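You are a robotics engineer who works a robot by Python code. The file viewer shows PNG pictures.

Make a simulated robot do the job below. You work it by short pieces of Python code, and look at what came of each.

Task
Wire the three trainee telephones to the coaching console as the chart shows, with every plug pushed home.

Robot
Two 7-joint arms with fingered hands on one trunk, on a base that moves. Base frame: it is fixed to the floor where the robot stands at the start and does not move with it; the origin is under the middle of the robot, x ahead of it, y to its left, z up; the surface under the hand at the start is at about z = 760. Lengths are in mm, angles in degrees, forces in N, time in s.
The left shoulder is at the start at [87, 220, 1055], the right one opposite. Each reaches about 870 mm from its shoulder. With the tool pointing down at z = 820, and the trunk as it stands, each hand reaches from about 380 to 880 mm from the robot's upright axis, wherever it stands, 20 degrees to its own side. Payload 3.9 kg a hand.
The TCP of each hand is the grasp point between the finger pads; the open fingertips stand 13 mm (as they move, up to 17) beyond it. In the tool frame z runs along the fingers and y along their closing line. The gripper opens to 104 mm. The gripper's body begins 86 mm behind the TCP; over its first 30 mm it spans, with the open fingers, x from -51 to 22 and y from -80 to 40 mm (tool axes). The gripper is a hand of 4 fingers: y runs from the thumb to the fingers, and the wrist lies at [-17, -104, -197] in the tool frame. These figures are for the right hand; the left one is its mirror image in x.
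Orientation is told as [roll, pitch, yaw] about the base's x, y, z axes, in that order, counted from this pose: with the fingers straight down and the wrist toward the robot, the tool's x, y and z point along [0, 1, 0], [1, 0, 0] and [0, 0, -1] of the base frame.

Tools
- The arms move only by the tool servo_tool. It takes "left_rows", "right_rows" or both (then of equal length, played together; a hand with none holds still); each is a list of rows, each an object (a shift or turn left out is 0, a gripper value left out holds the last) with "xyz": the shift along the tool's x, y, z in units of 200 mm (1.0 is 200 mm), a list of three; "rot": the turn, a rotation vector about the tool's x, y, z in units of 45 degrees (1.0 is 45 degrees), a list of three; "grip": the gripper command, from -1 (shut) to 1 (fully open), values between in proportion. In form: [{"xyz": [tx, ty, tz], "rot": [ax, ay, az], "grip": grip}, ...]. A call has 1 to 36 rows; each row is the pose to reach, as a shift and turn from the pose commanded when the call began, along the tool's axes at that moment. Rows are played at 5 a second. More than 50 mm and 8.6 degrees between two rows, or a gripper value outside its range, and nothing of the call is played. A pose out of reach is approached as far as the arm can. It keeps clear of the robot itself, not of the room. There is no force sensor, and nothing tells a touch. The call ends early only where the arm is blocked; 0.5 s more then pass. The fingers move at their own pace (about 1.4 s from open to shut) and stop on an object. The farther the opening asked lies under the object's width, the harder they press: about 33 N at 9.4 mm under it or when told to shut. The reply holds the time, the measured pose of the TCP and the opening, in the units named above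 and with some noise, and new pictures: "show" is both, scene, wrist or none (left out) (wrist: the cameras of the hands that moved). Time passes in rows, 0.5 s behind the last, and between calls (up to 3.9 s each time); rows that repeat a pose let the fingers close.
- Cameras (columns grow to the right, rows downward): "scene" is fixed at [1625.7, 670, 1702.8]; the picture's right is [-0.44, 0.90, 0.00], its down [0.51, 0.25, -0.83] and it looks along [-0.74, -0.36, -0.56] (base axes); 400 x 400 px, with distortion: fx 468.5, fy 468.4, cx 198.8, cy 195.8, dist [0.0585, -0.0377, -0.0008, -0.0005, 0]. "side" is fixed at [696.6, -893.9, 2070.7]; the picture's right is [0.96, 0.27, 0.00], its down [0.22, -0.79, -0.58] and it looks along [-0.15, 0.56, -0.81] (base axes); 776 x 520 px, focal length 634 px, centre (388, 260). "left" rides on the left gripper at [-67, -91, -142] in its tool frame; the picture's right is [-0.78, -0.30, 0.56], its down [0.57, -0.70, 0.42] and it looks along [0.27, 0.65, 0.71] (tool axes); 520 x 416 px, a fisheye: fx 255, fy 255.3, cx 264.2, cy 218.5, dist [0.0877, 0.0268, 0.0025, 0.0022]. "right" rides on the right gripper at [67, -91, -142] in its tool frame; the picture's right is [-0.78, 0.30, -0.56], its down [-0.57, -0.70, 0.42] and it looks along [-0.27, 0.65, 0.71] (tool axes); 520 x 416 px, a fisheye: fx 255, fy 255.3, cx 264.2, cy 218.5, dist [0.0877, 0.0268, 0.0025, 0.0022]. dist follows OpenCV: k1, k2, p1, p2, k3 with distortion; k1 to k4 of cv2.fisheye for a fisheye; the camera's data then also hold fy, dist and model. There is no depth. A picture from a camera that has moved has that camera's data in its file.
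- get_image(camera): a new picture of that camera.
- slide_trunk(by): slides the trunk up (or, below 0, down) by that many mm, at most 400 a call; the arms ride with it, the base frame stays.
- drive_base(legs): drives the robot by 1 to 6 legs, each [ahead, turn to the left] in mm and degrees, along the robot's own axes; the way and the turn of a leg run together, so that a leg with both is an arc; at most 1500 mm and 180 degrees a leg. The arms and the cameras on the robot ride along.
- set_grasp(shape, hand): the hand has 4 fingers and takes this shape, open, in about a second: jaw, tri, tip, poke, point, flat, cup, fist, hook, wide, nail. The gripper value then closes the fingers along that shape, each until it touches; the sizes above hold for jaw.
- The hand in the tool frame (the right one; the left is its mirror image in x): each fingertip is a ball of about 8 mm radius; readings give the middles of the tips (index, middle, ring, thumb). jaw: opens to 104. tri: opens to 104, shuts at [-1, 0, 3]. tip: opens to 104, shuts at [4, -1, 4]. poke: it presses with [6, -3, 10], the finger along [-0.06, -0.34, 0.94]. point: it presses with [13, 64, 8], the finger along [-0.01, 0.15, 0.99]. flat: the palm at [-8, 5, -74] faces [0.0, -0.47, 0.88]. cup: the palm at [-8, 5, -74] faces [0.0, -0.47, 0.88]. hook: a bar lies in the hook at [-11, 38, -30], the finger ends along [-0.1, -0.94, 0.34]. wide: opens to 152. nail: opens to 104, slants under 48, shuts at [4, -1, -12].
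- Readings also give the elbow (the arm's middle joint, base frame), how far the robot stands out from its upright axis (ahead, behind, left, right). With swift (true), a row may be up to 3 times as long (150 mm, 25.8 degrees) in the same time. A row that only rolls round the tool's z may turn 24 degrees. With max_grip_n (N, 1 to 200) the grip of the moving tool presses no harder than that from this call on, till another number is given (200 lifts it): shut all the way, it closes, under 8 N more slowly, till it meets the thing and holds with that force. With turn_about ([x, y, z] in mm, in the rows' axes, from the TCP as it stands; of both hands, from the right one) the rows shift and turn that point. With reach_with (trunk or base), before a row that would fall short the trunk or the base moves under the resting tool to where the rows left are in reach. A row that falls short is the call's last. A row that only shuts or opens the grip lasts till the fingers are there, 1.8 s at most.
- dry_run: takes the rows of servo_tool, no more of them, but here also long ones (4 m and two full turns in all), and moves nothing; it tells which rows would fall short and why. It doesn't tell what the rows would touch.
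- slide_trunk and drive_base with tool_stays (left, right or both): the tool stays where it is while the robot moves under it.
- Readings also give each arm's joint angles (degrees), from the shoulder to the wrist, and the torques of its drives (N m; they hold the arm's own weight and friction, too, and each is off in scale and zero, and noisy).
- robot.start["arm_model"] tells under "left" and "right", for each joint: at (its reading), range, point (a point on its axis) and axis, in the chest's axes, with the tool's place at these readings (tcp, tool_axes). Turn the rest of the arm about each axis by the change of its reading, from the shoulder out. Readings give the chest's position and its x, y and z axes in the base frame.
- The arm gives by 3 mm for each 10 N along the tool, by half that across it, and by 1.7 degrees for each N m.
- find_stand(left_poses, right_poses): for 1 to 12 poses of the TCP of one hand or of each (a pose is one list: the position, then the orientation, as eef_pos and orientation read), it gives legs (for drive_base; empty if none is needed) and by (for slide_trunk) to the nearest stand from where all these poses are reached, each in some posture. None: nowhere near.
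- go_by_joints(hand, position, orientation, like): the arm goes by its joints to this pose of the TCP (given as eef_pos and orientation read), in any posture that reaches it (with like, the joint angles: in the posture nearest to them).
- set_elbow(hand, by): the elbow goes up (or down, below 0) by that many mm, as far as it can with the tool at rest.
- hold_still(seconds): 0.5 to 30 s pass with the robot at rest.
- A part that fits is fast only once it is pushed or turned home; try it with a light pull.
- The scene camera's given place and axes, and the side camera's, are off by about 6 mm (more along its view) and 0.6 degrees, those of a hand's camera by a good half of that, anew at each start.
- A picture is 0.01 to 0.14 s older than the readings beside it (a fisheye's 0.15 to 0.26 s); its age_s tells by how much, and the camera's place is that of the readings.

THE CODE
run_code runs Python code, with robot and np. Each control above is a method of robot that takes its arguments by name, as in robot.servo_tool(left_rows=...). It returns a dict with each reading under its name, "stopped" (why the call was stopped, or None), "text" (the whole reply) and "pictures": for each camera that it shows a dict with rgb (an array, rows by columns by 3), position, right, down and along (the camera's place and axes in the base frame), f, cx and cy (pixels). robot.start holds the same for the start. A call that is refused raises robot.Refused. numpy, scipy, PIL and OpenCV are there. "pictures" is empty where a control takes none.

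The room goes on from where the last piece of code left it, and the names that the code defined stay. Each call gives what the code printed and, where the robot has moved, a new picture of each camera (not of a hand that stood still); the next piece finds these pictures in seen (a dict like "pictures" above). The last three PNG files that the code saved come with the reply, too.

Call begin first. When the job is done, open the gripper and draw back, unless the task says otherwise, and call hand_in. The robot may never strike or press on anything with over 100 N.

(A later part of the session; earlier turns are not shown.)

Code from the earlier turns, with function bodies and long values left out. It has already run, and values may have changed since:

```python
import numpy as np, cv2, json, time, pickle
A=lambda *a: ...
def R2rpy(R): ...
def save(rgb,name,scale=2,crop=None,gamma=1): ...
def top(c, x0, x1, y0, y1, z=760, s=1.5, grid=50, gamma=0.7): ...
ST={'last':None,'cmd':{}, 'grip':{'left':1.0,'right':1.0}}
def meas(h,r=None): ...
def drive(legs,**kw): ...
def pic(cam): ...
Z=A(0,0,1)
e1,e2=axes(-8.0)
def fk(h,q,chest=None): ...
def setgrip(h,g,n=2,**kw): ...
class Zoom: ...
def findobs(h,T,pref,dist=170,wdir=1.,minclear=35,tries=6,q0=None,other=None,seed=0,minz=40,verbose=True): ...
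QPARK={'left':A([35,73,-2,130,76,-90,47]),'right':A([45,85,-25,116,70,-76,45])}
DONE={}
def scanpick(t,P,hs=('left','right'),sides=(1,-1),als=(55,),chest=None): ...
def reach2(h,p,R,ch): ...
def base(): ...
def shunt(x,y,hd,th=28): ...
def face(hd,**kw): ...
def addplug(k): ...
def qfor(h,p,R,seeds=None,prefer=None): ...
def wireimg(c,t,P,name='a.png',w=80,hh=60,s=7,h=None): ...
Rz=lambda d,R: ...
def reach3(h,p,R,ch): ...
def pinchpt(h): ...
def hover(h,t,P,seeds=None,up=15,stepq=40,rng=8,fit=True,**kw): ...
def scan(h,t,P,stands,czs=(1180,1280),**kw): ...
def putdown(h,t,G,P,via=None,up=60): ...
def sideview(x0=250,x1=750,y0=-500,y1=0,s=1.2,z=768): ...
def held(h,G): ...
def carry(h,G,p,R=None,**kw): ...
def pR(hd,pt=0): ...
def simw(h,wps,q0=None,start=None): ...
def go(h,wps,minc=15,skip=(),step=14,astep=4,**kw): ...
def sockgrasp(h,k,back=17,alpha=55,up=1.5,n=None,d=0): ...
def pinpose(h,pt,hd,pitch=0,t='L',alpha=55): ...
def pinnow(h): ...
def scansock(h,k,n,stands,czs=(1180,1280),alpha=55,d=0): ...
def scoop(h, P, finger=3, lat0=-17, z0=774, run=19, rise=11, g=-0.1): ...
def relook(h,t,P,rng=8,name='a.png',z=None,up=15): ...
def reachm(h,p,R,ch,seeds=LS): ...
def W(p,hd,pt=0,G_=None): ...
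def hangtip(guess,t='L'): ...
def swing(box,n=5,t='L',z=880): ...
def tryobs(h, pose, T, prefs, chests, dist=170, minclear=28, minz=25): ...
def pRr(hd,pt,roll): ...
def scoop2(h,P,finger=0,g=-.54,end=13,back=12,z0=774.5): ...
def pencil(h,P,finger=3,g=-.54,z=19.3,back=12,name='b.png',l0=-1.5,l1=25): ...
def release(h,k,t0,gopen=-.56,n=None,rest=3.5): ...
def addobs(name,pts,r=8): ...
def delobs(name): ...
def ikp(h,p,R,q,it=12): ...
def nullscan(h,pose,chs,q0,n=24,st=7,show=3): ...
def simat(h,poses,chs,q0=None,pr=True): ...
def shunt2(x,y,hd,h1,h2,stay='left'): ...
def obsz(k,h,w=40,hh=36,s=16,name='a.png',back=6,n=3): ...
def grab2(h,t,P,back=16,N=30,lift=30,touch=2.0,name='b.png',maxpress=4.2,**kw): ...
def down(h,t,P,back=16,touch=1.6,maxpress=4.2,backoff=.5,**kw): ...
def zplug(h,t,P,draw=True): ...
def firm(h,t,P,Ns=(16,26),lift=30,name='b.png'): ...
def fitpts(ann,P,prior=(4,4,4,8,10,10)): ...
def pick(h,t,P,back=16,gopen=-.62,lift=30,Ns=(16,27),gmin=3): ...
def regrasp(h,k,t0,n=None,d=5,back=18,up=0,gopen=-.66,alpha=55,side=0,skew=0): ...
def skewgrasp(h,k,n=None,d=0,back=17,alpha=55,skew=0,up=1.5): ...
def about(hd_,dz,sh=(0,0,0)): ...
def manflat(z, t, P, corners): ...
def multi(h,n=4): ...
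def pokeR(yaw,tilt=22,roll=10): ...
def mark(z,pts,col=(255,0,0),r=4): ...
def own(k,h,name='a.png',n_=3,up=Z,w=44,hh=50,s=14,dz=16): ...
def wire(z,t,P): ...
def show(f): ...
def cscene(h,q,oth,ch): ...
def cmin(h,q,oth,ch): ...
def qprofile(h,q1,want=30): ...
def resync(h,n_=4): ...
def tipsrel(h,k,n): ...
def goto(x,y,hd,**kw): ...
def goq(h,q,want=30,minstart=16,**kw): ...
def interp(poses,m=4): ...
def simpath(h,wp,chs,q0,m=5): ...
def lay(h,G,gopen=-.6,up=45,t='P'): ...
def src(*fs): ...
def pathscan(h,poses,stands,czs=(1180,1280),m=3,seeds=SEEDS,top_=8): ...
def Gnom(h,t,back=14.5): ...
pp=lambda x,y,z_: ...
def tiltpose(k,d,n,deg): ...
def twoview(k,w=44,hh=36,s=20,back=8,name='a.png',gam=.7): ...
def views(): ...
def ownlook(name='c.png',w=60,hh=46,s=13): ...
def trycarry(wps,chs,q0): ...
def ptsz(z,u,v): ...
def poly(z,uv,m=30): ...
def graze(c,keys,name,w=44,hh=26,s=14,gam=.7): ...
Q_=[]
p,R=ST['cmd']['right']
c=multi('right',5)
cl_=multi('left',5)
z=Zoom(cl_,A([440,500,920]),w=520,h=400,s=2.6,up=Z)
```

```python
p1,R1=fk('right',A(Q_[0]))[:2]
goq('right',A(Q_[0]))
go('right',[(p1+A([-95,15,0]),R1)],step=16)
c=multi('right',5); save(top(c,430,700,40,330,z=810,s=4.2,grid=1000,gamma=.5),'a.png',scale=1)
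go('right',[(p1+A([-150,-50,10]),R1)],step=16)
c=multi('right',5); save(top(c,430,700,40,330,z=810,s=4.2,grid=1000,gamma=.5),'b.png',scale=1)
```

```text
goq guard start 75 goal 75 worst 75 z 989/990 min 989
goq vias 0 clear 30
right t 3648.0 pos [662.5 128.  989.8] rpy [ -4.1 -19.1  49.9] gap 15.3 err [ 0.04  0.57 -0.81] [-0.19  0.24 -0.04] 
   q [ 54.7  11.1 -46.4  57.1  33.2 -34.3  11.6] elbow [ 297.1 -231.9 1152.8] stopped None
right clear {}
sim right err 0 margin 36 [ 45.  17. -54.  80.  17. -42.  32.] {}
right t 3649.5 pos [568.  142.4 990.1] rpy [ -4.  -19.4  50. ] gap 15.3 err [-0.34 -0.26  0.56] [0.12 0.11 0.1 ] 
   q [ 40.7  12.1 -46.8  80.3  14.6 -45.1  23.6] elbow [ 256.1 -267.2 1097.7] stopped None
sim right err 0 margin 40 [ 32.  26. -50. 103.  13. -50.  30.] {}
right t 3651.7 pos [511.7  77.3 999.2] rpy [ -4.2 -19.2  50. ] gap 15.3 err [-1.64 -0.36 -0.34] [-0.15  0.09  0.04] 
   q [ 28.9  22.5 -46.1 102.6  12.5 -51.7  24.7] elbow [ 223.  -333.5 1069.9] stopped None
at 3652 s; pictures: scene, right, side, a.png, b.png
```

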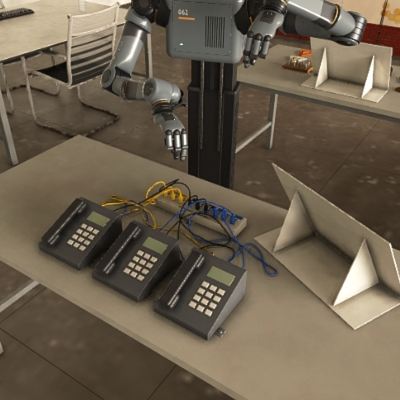

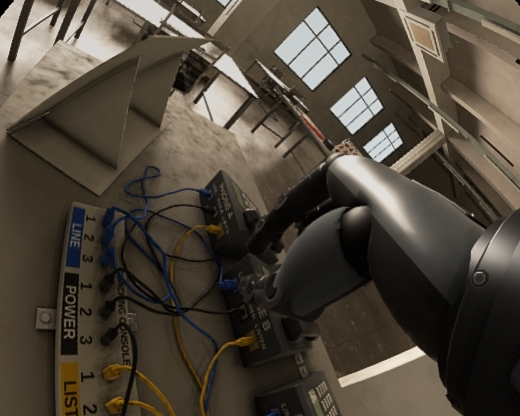

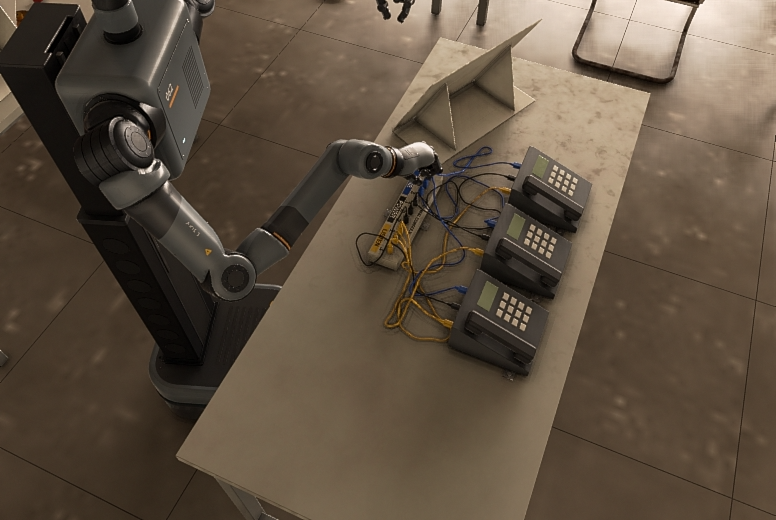

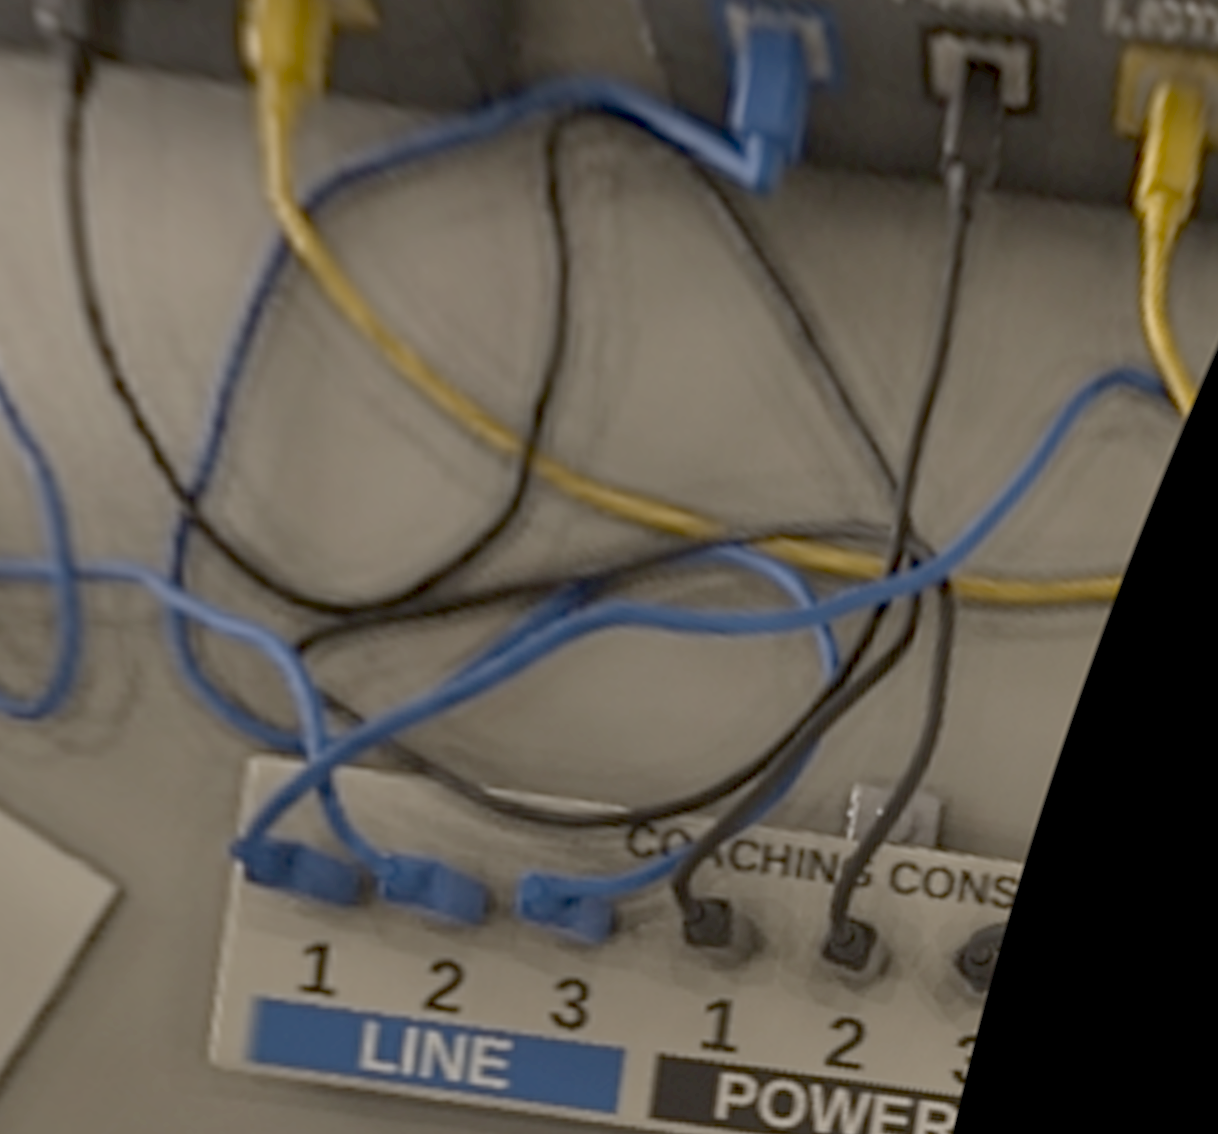

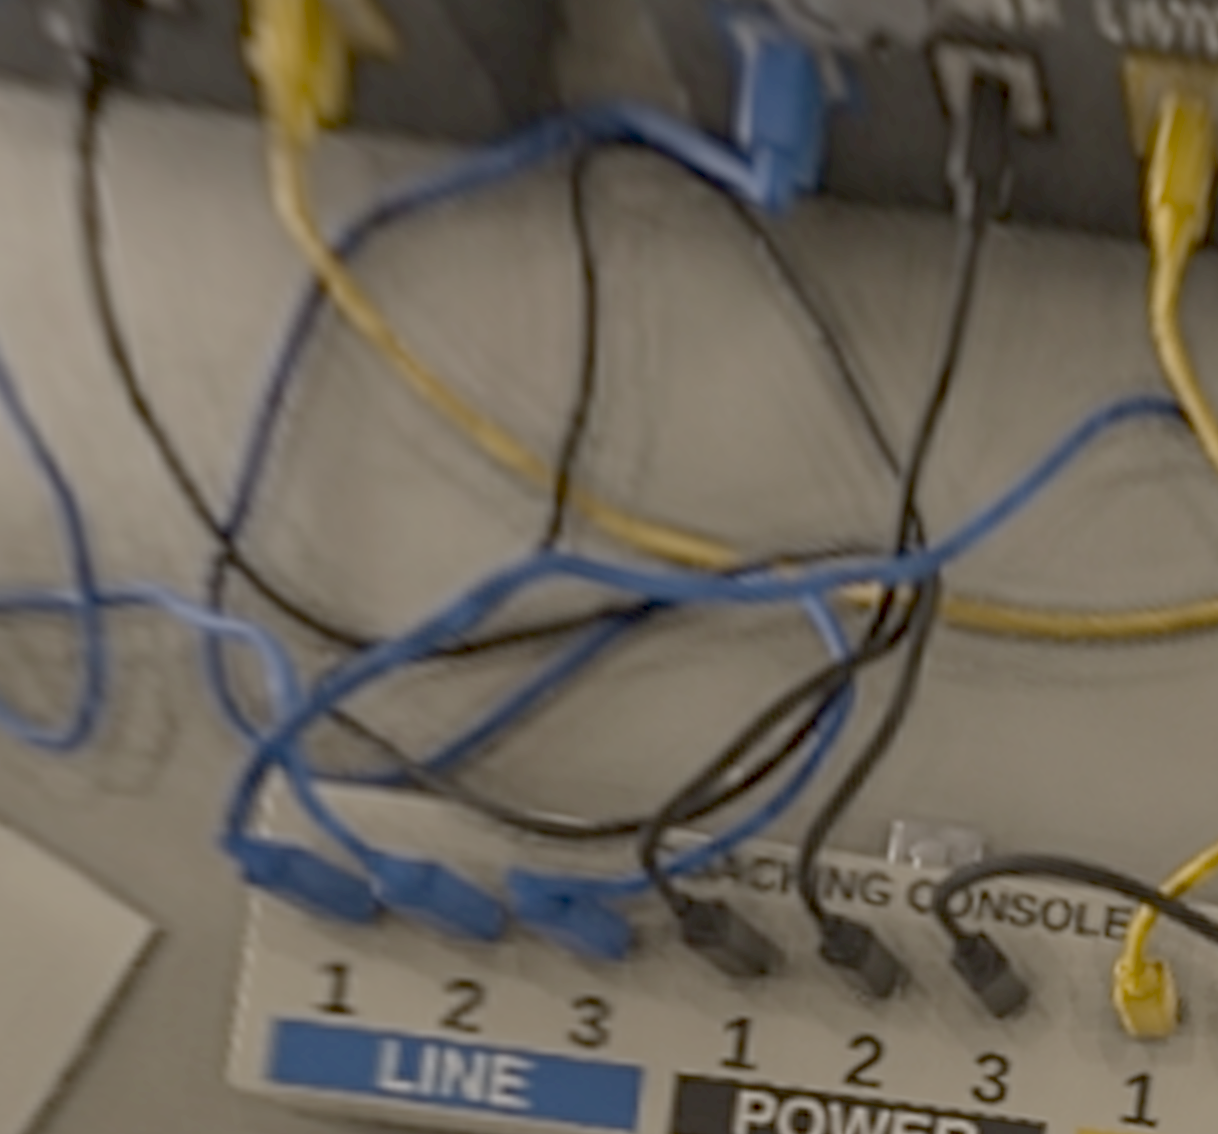

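```python
p,R=ST['cmd']['right']
go('right',[(p+Z*80-e2*100,R)],step=20)
goq('right',QPARK['right'])
drive([[-220,0]])
setgrip('right',1,max_grip_n=200); setgrip('left',1,max_grip_n=200)
r=robot.hold_still(seconds=5)
print(r['left_finger_gap'],r['right_finger_gap'],meas('left')[0],meas('right')[0],base())
c=pic('side'); save(c['rgb'],'a.png',scale=3.5,crop=(330,20,660,400),gamma=.7)
c0=robot.start['pictures']
print(list(c0.keys()))
cs=pic('scene')
if 'scene' in c0: save(np.hstack([c0['scene']['rgb'],cs['rgb']]),'b.png',scale=2.4,gamma=.8)
```

```text
sim right err 0 margin 20 [ 26.  43. -38. 124.  27. -58.  25.] {}
right t 3654.0 pos [ 498.   -23.4 1078.8] rpy [ -4.1 -19.3  50. ] gap 15.3 err [-1.42 -2.04 -0.74] [-0.02  0.1   0.07] 
   q [ 23.8  38.3 -34.5 124.   26.9 -60.6  20.8] elbow [ 211.1 -418.1 1094.8] stopped None
goq guard start 174 goal 327 worst 169 z 1081/1255 min 1081
goq vias 0 clear 30
right t 3656.7 pos [ 579.2 -288.3 1252.1] rpy [-0.2 -3.7  8.6] gap 15.3 err [-1.08  0.32 -0.21] [ 0.08  0.14 -0.3 ] 
   q [ 43.8  84.2 -23.  116.   69.7 -77.2  44.8] elbow [ 216.  -534.1 1315.1] stopped None
right clear {}
base [-285.2, -129.7, 11.5] None
103.9 104.0 [ 174.5  205.7 1279.8] [ 364.5 -331.1 1252.1] [-285.3 -129.7   11.5]
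['scene', 'right', 'left', 'side']
at 3667 s; pictures: scene, right, left, side, a.png, b.png
```

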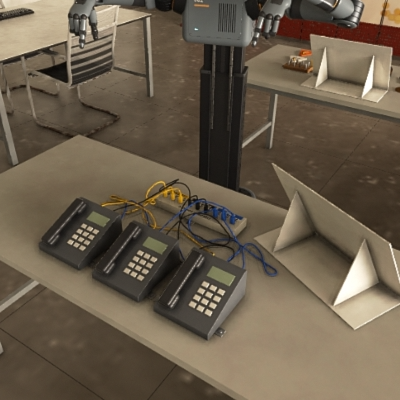

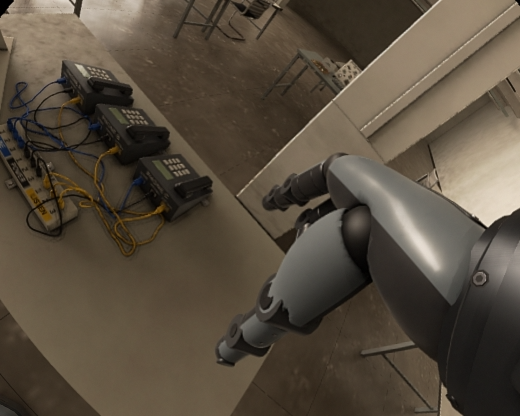

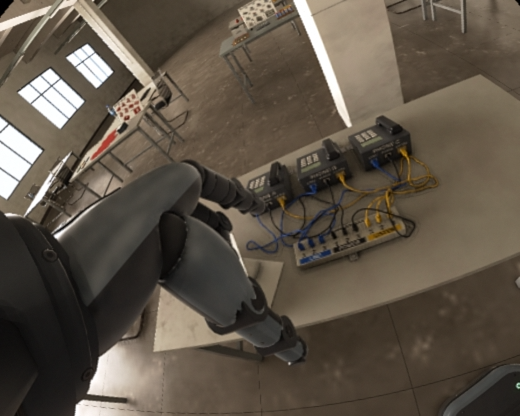

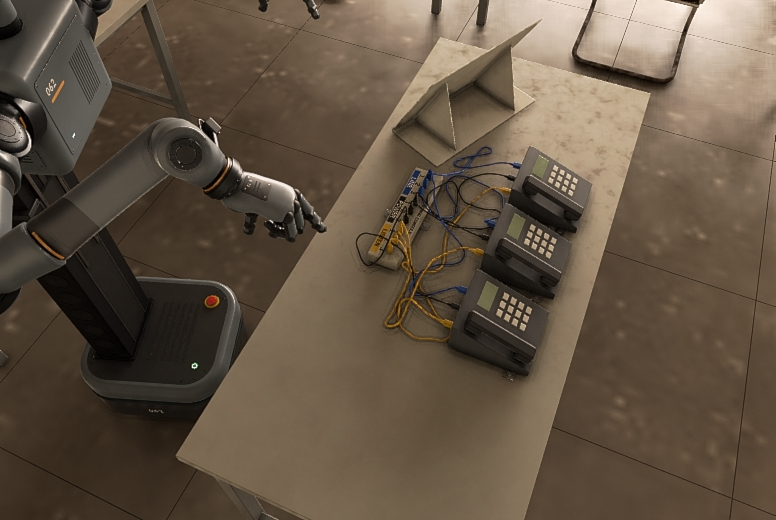

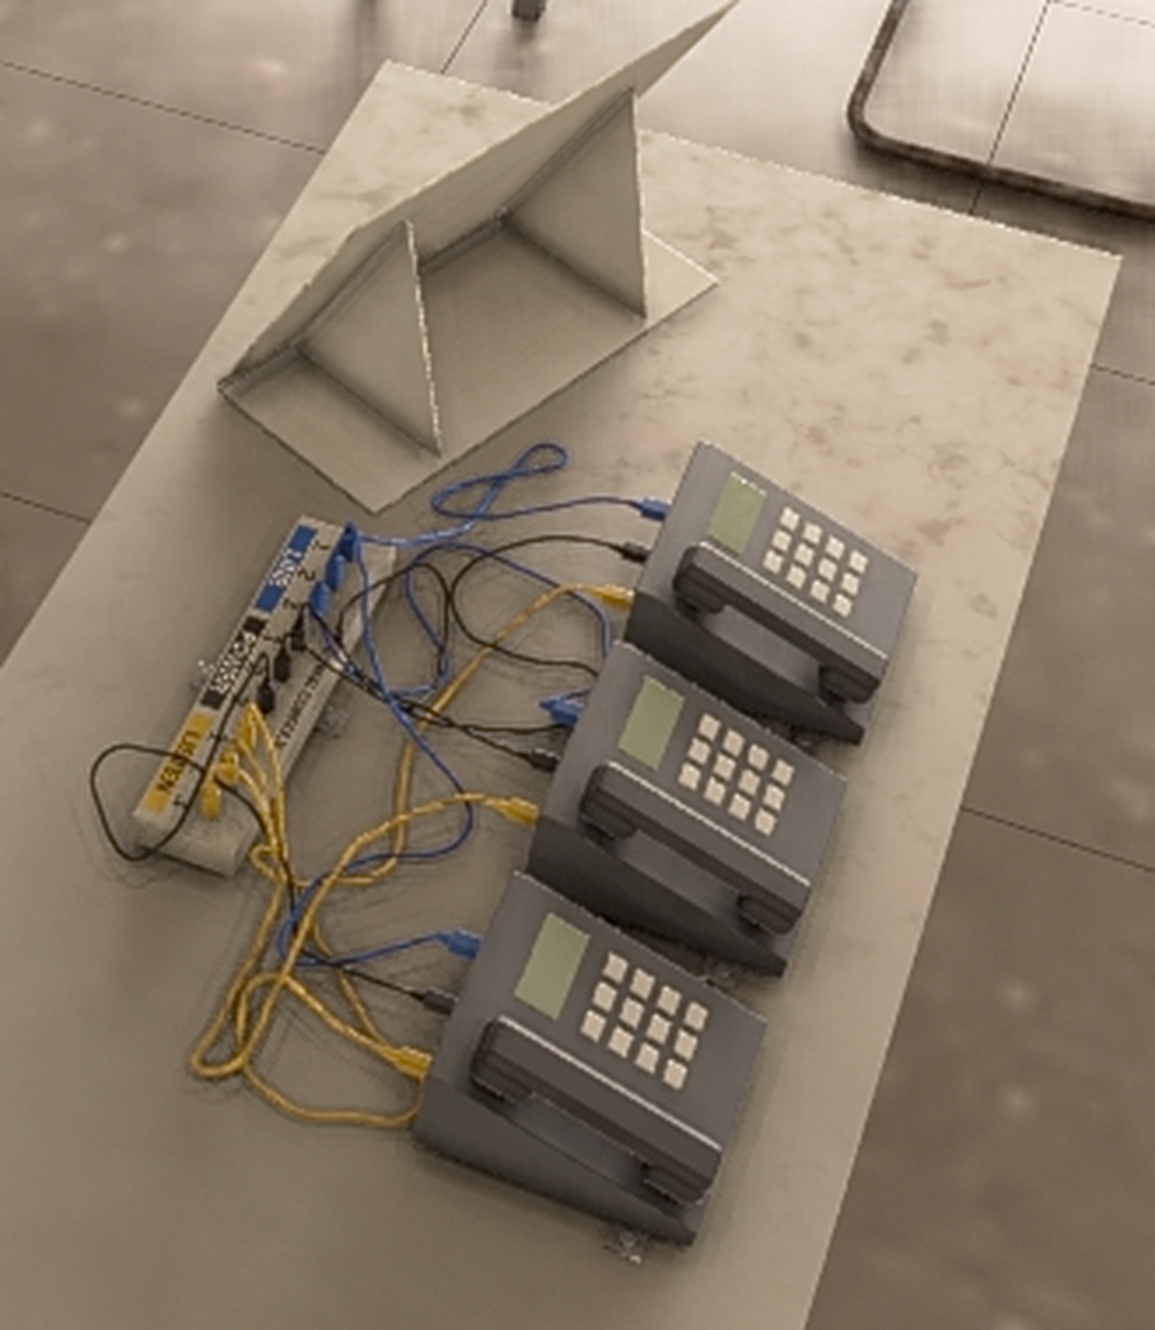

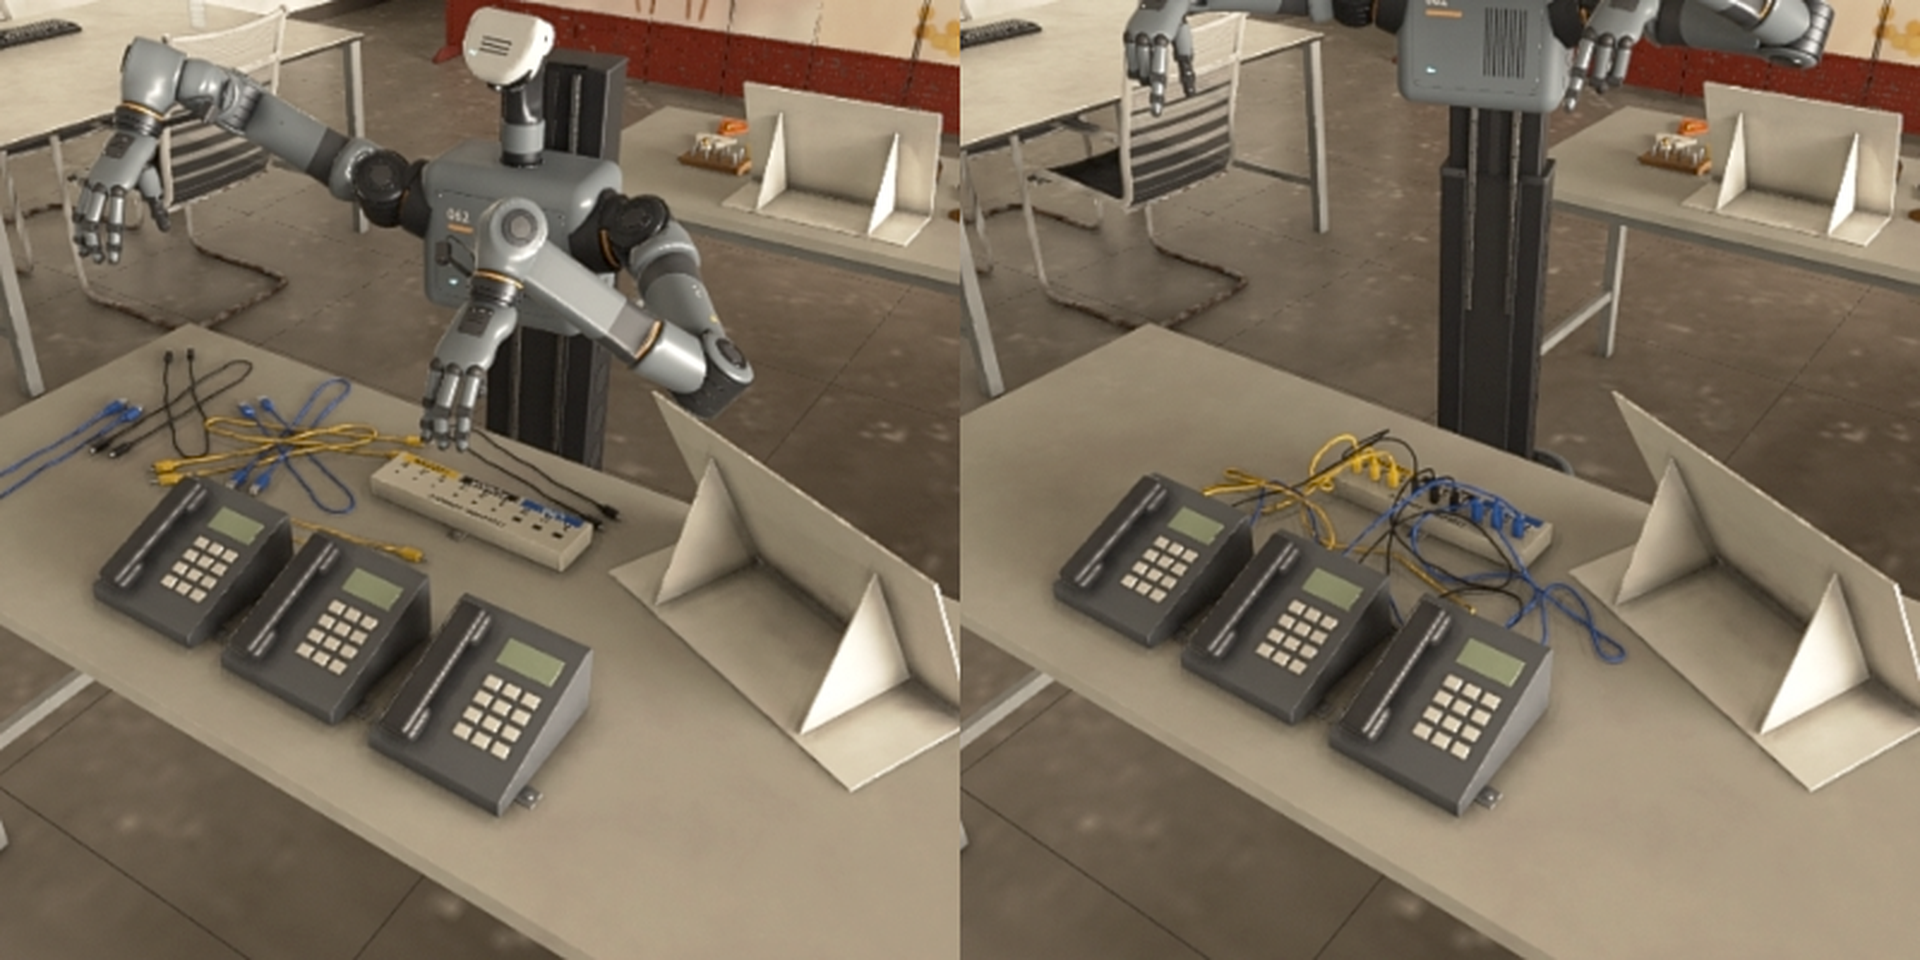

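Request:
hand_in()

```text
Handed in.
```

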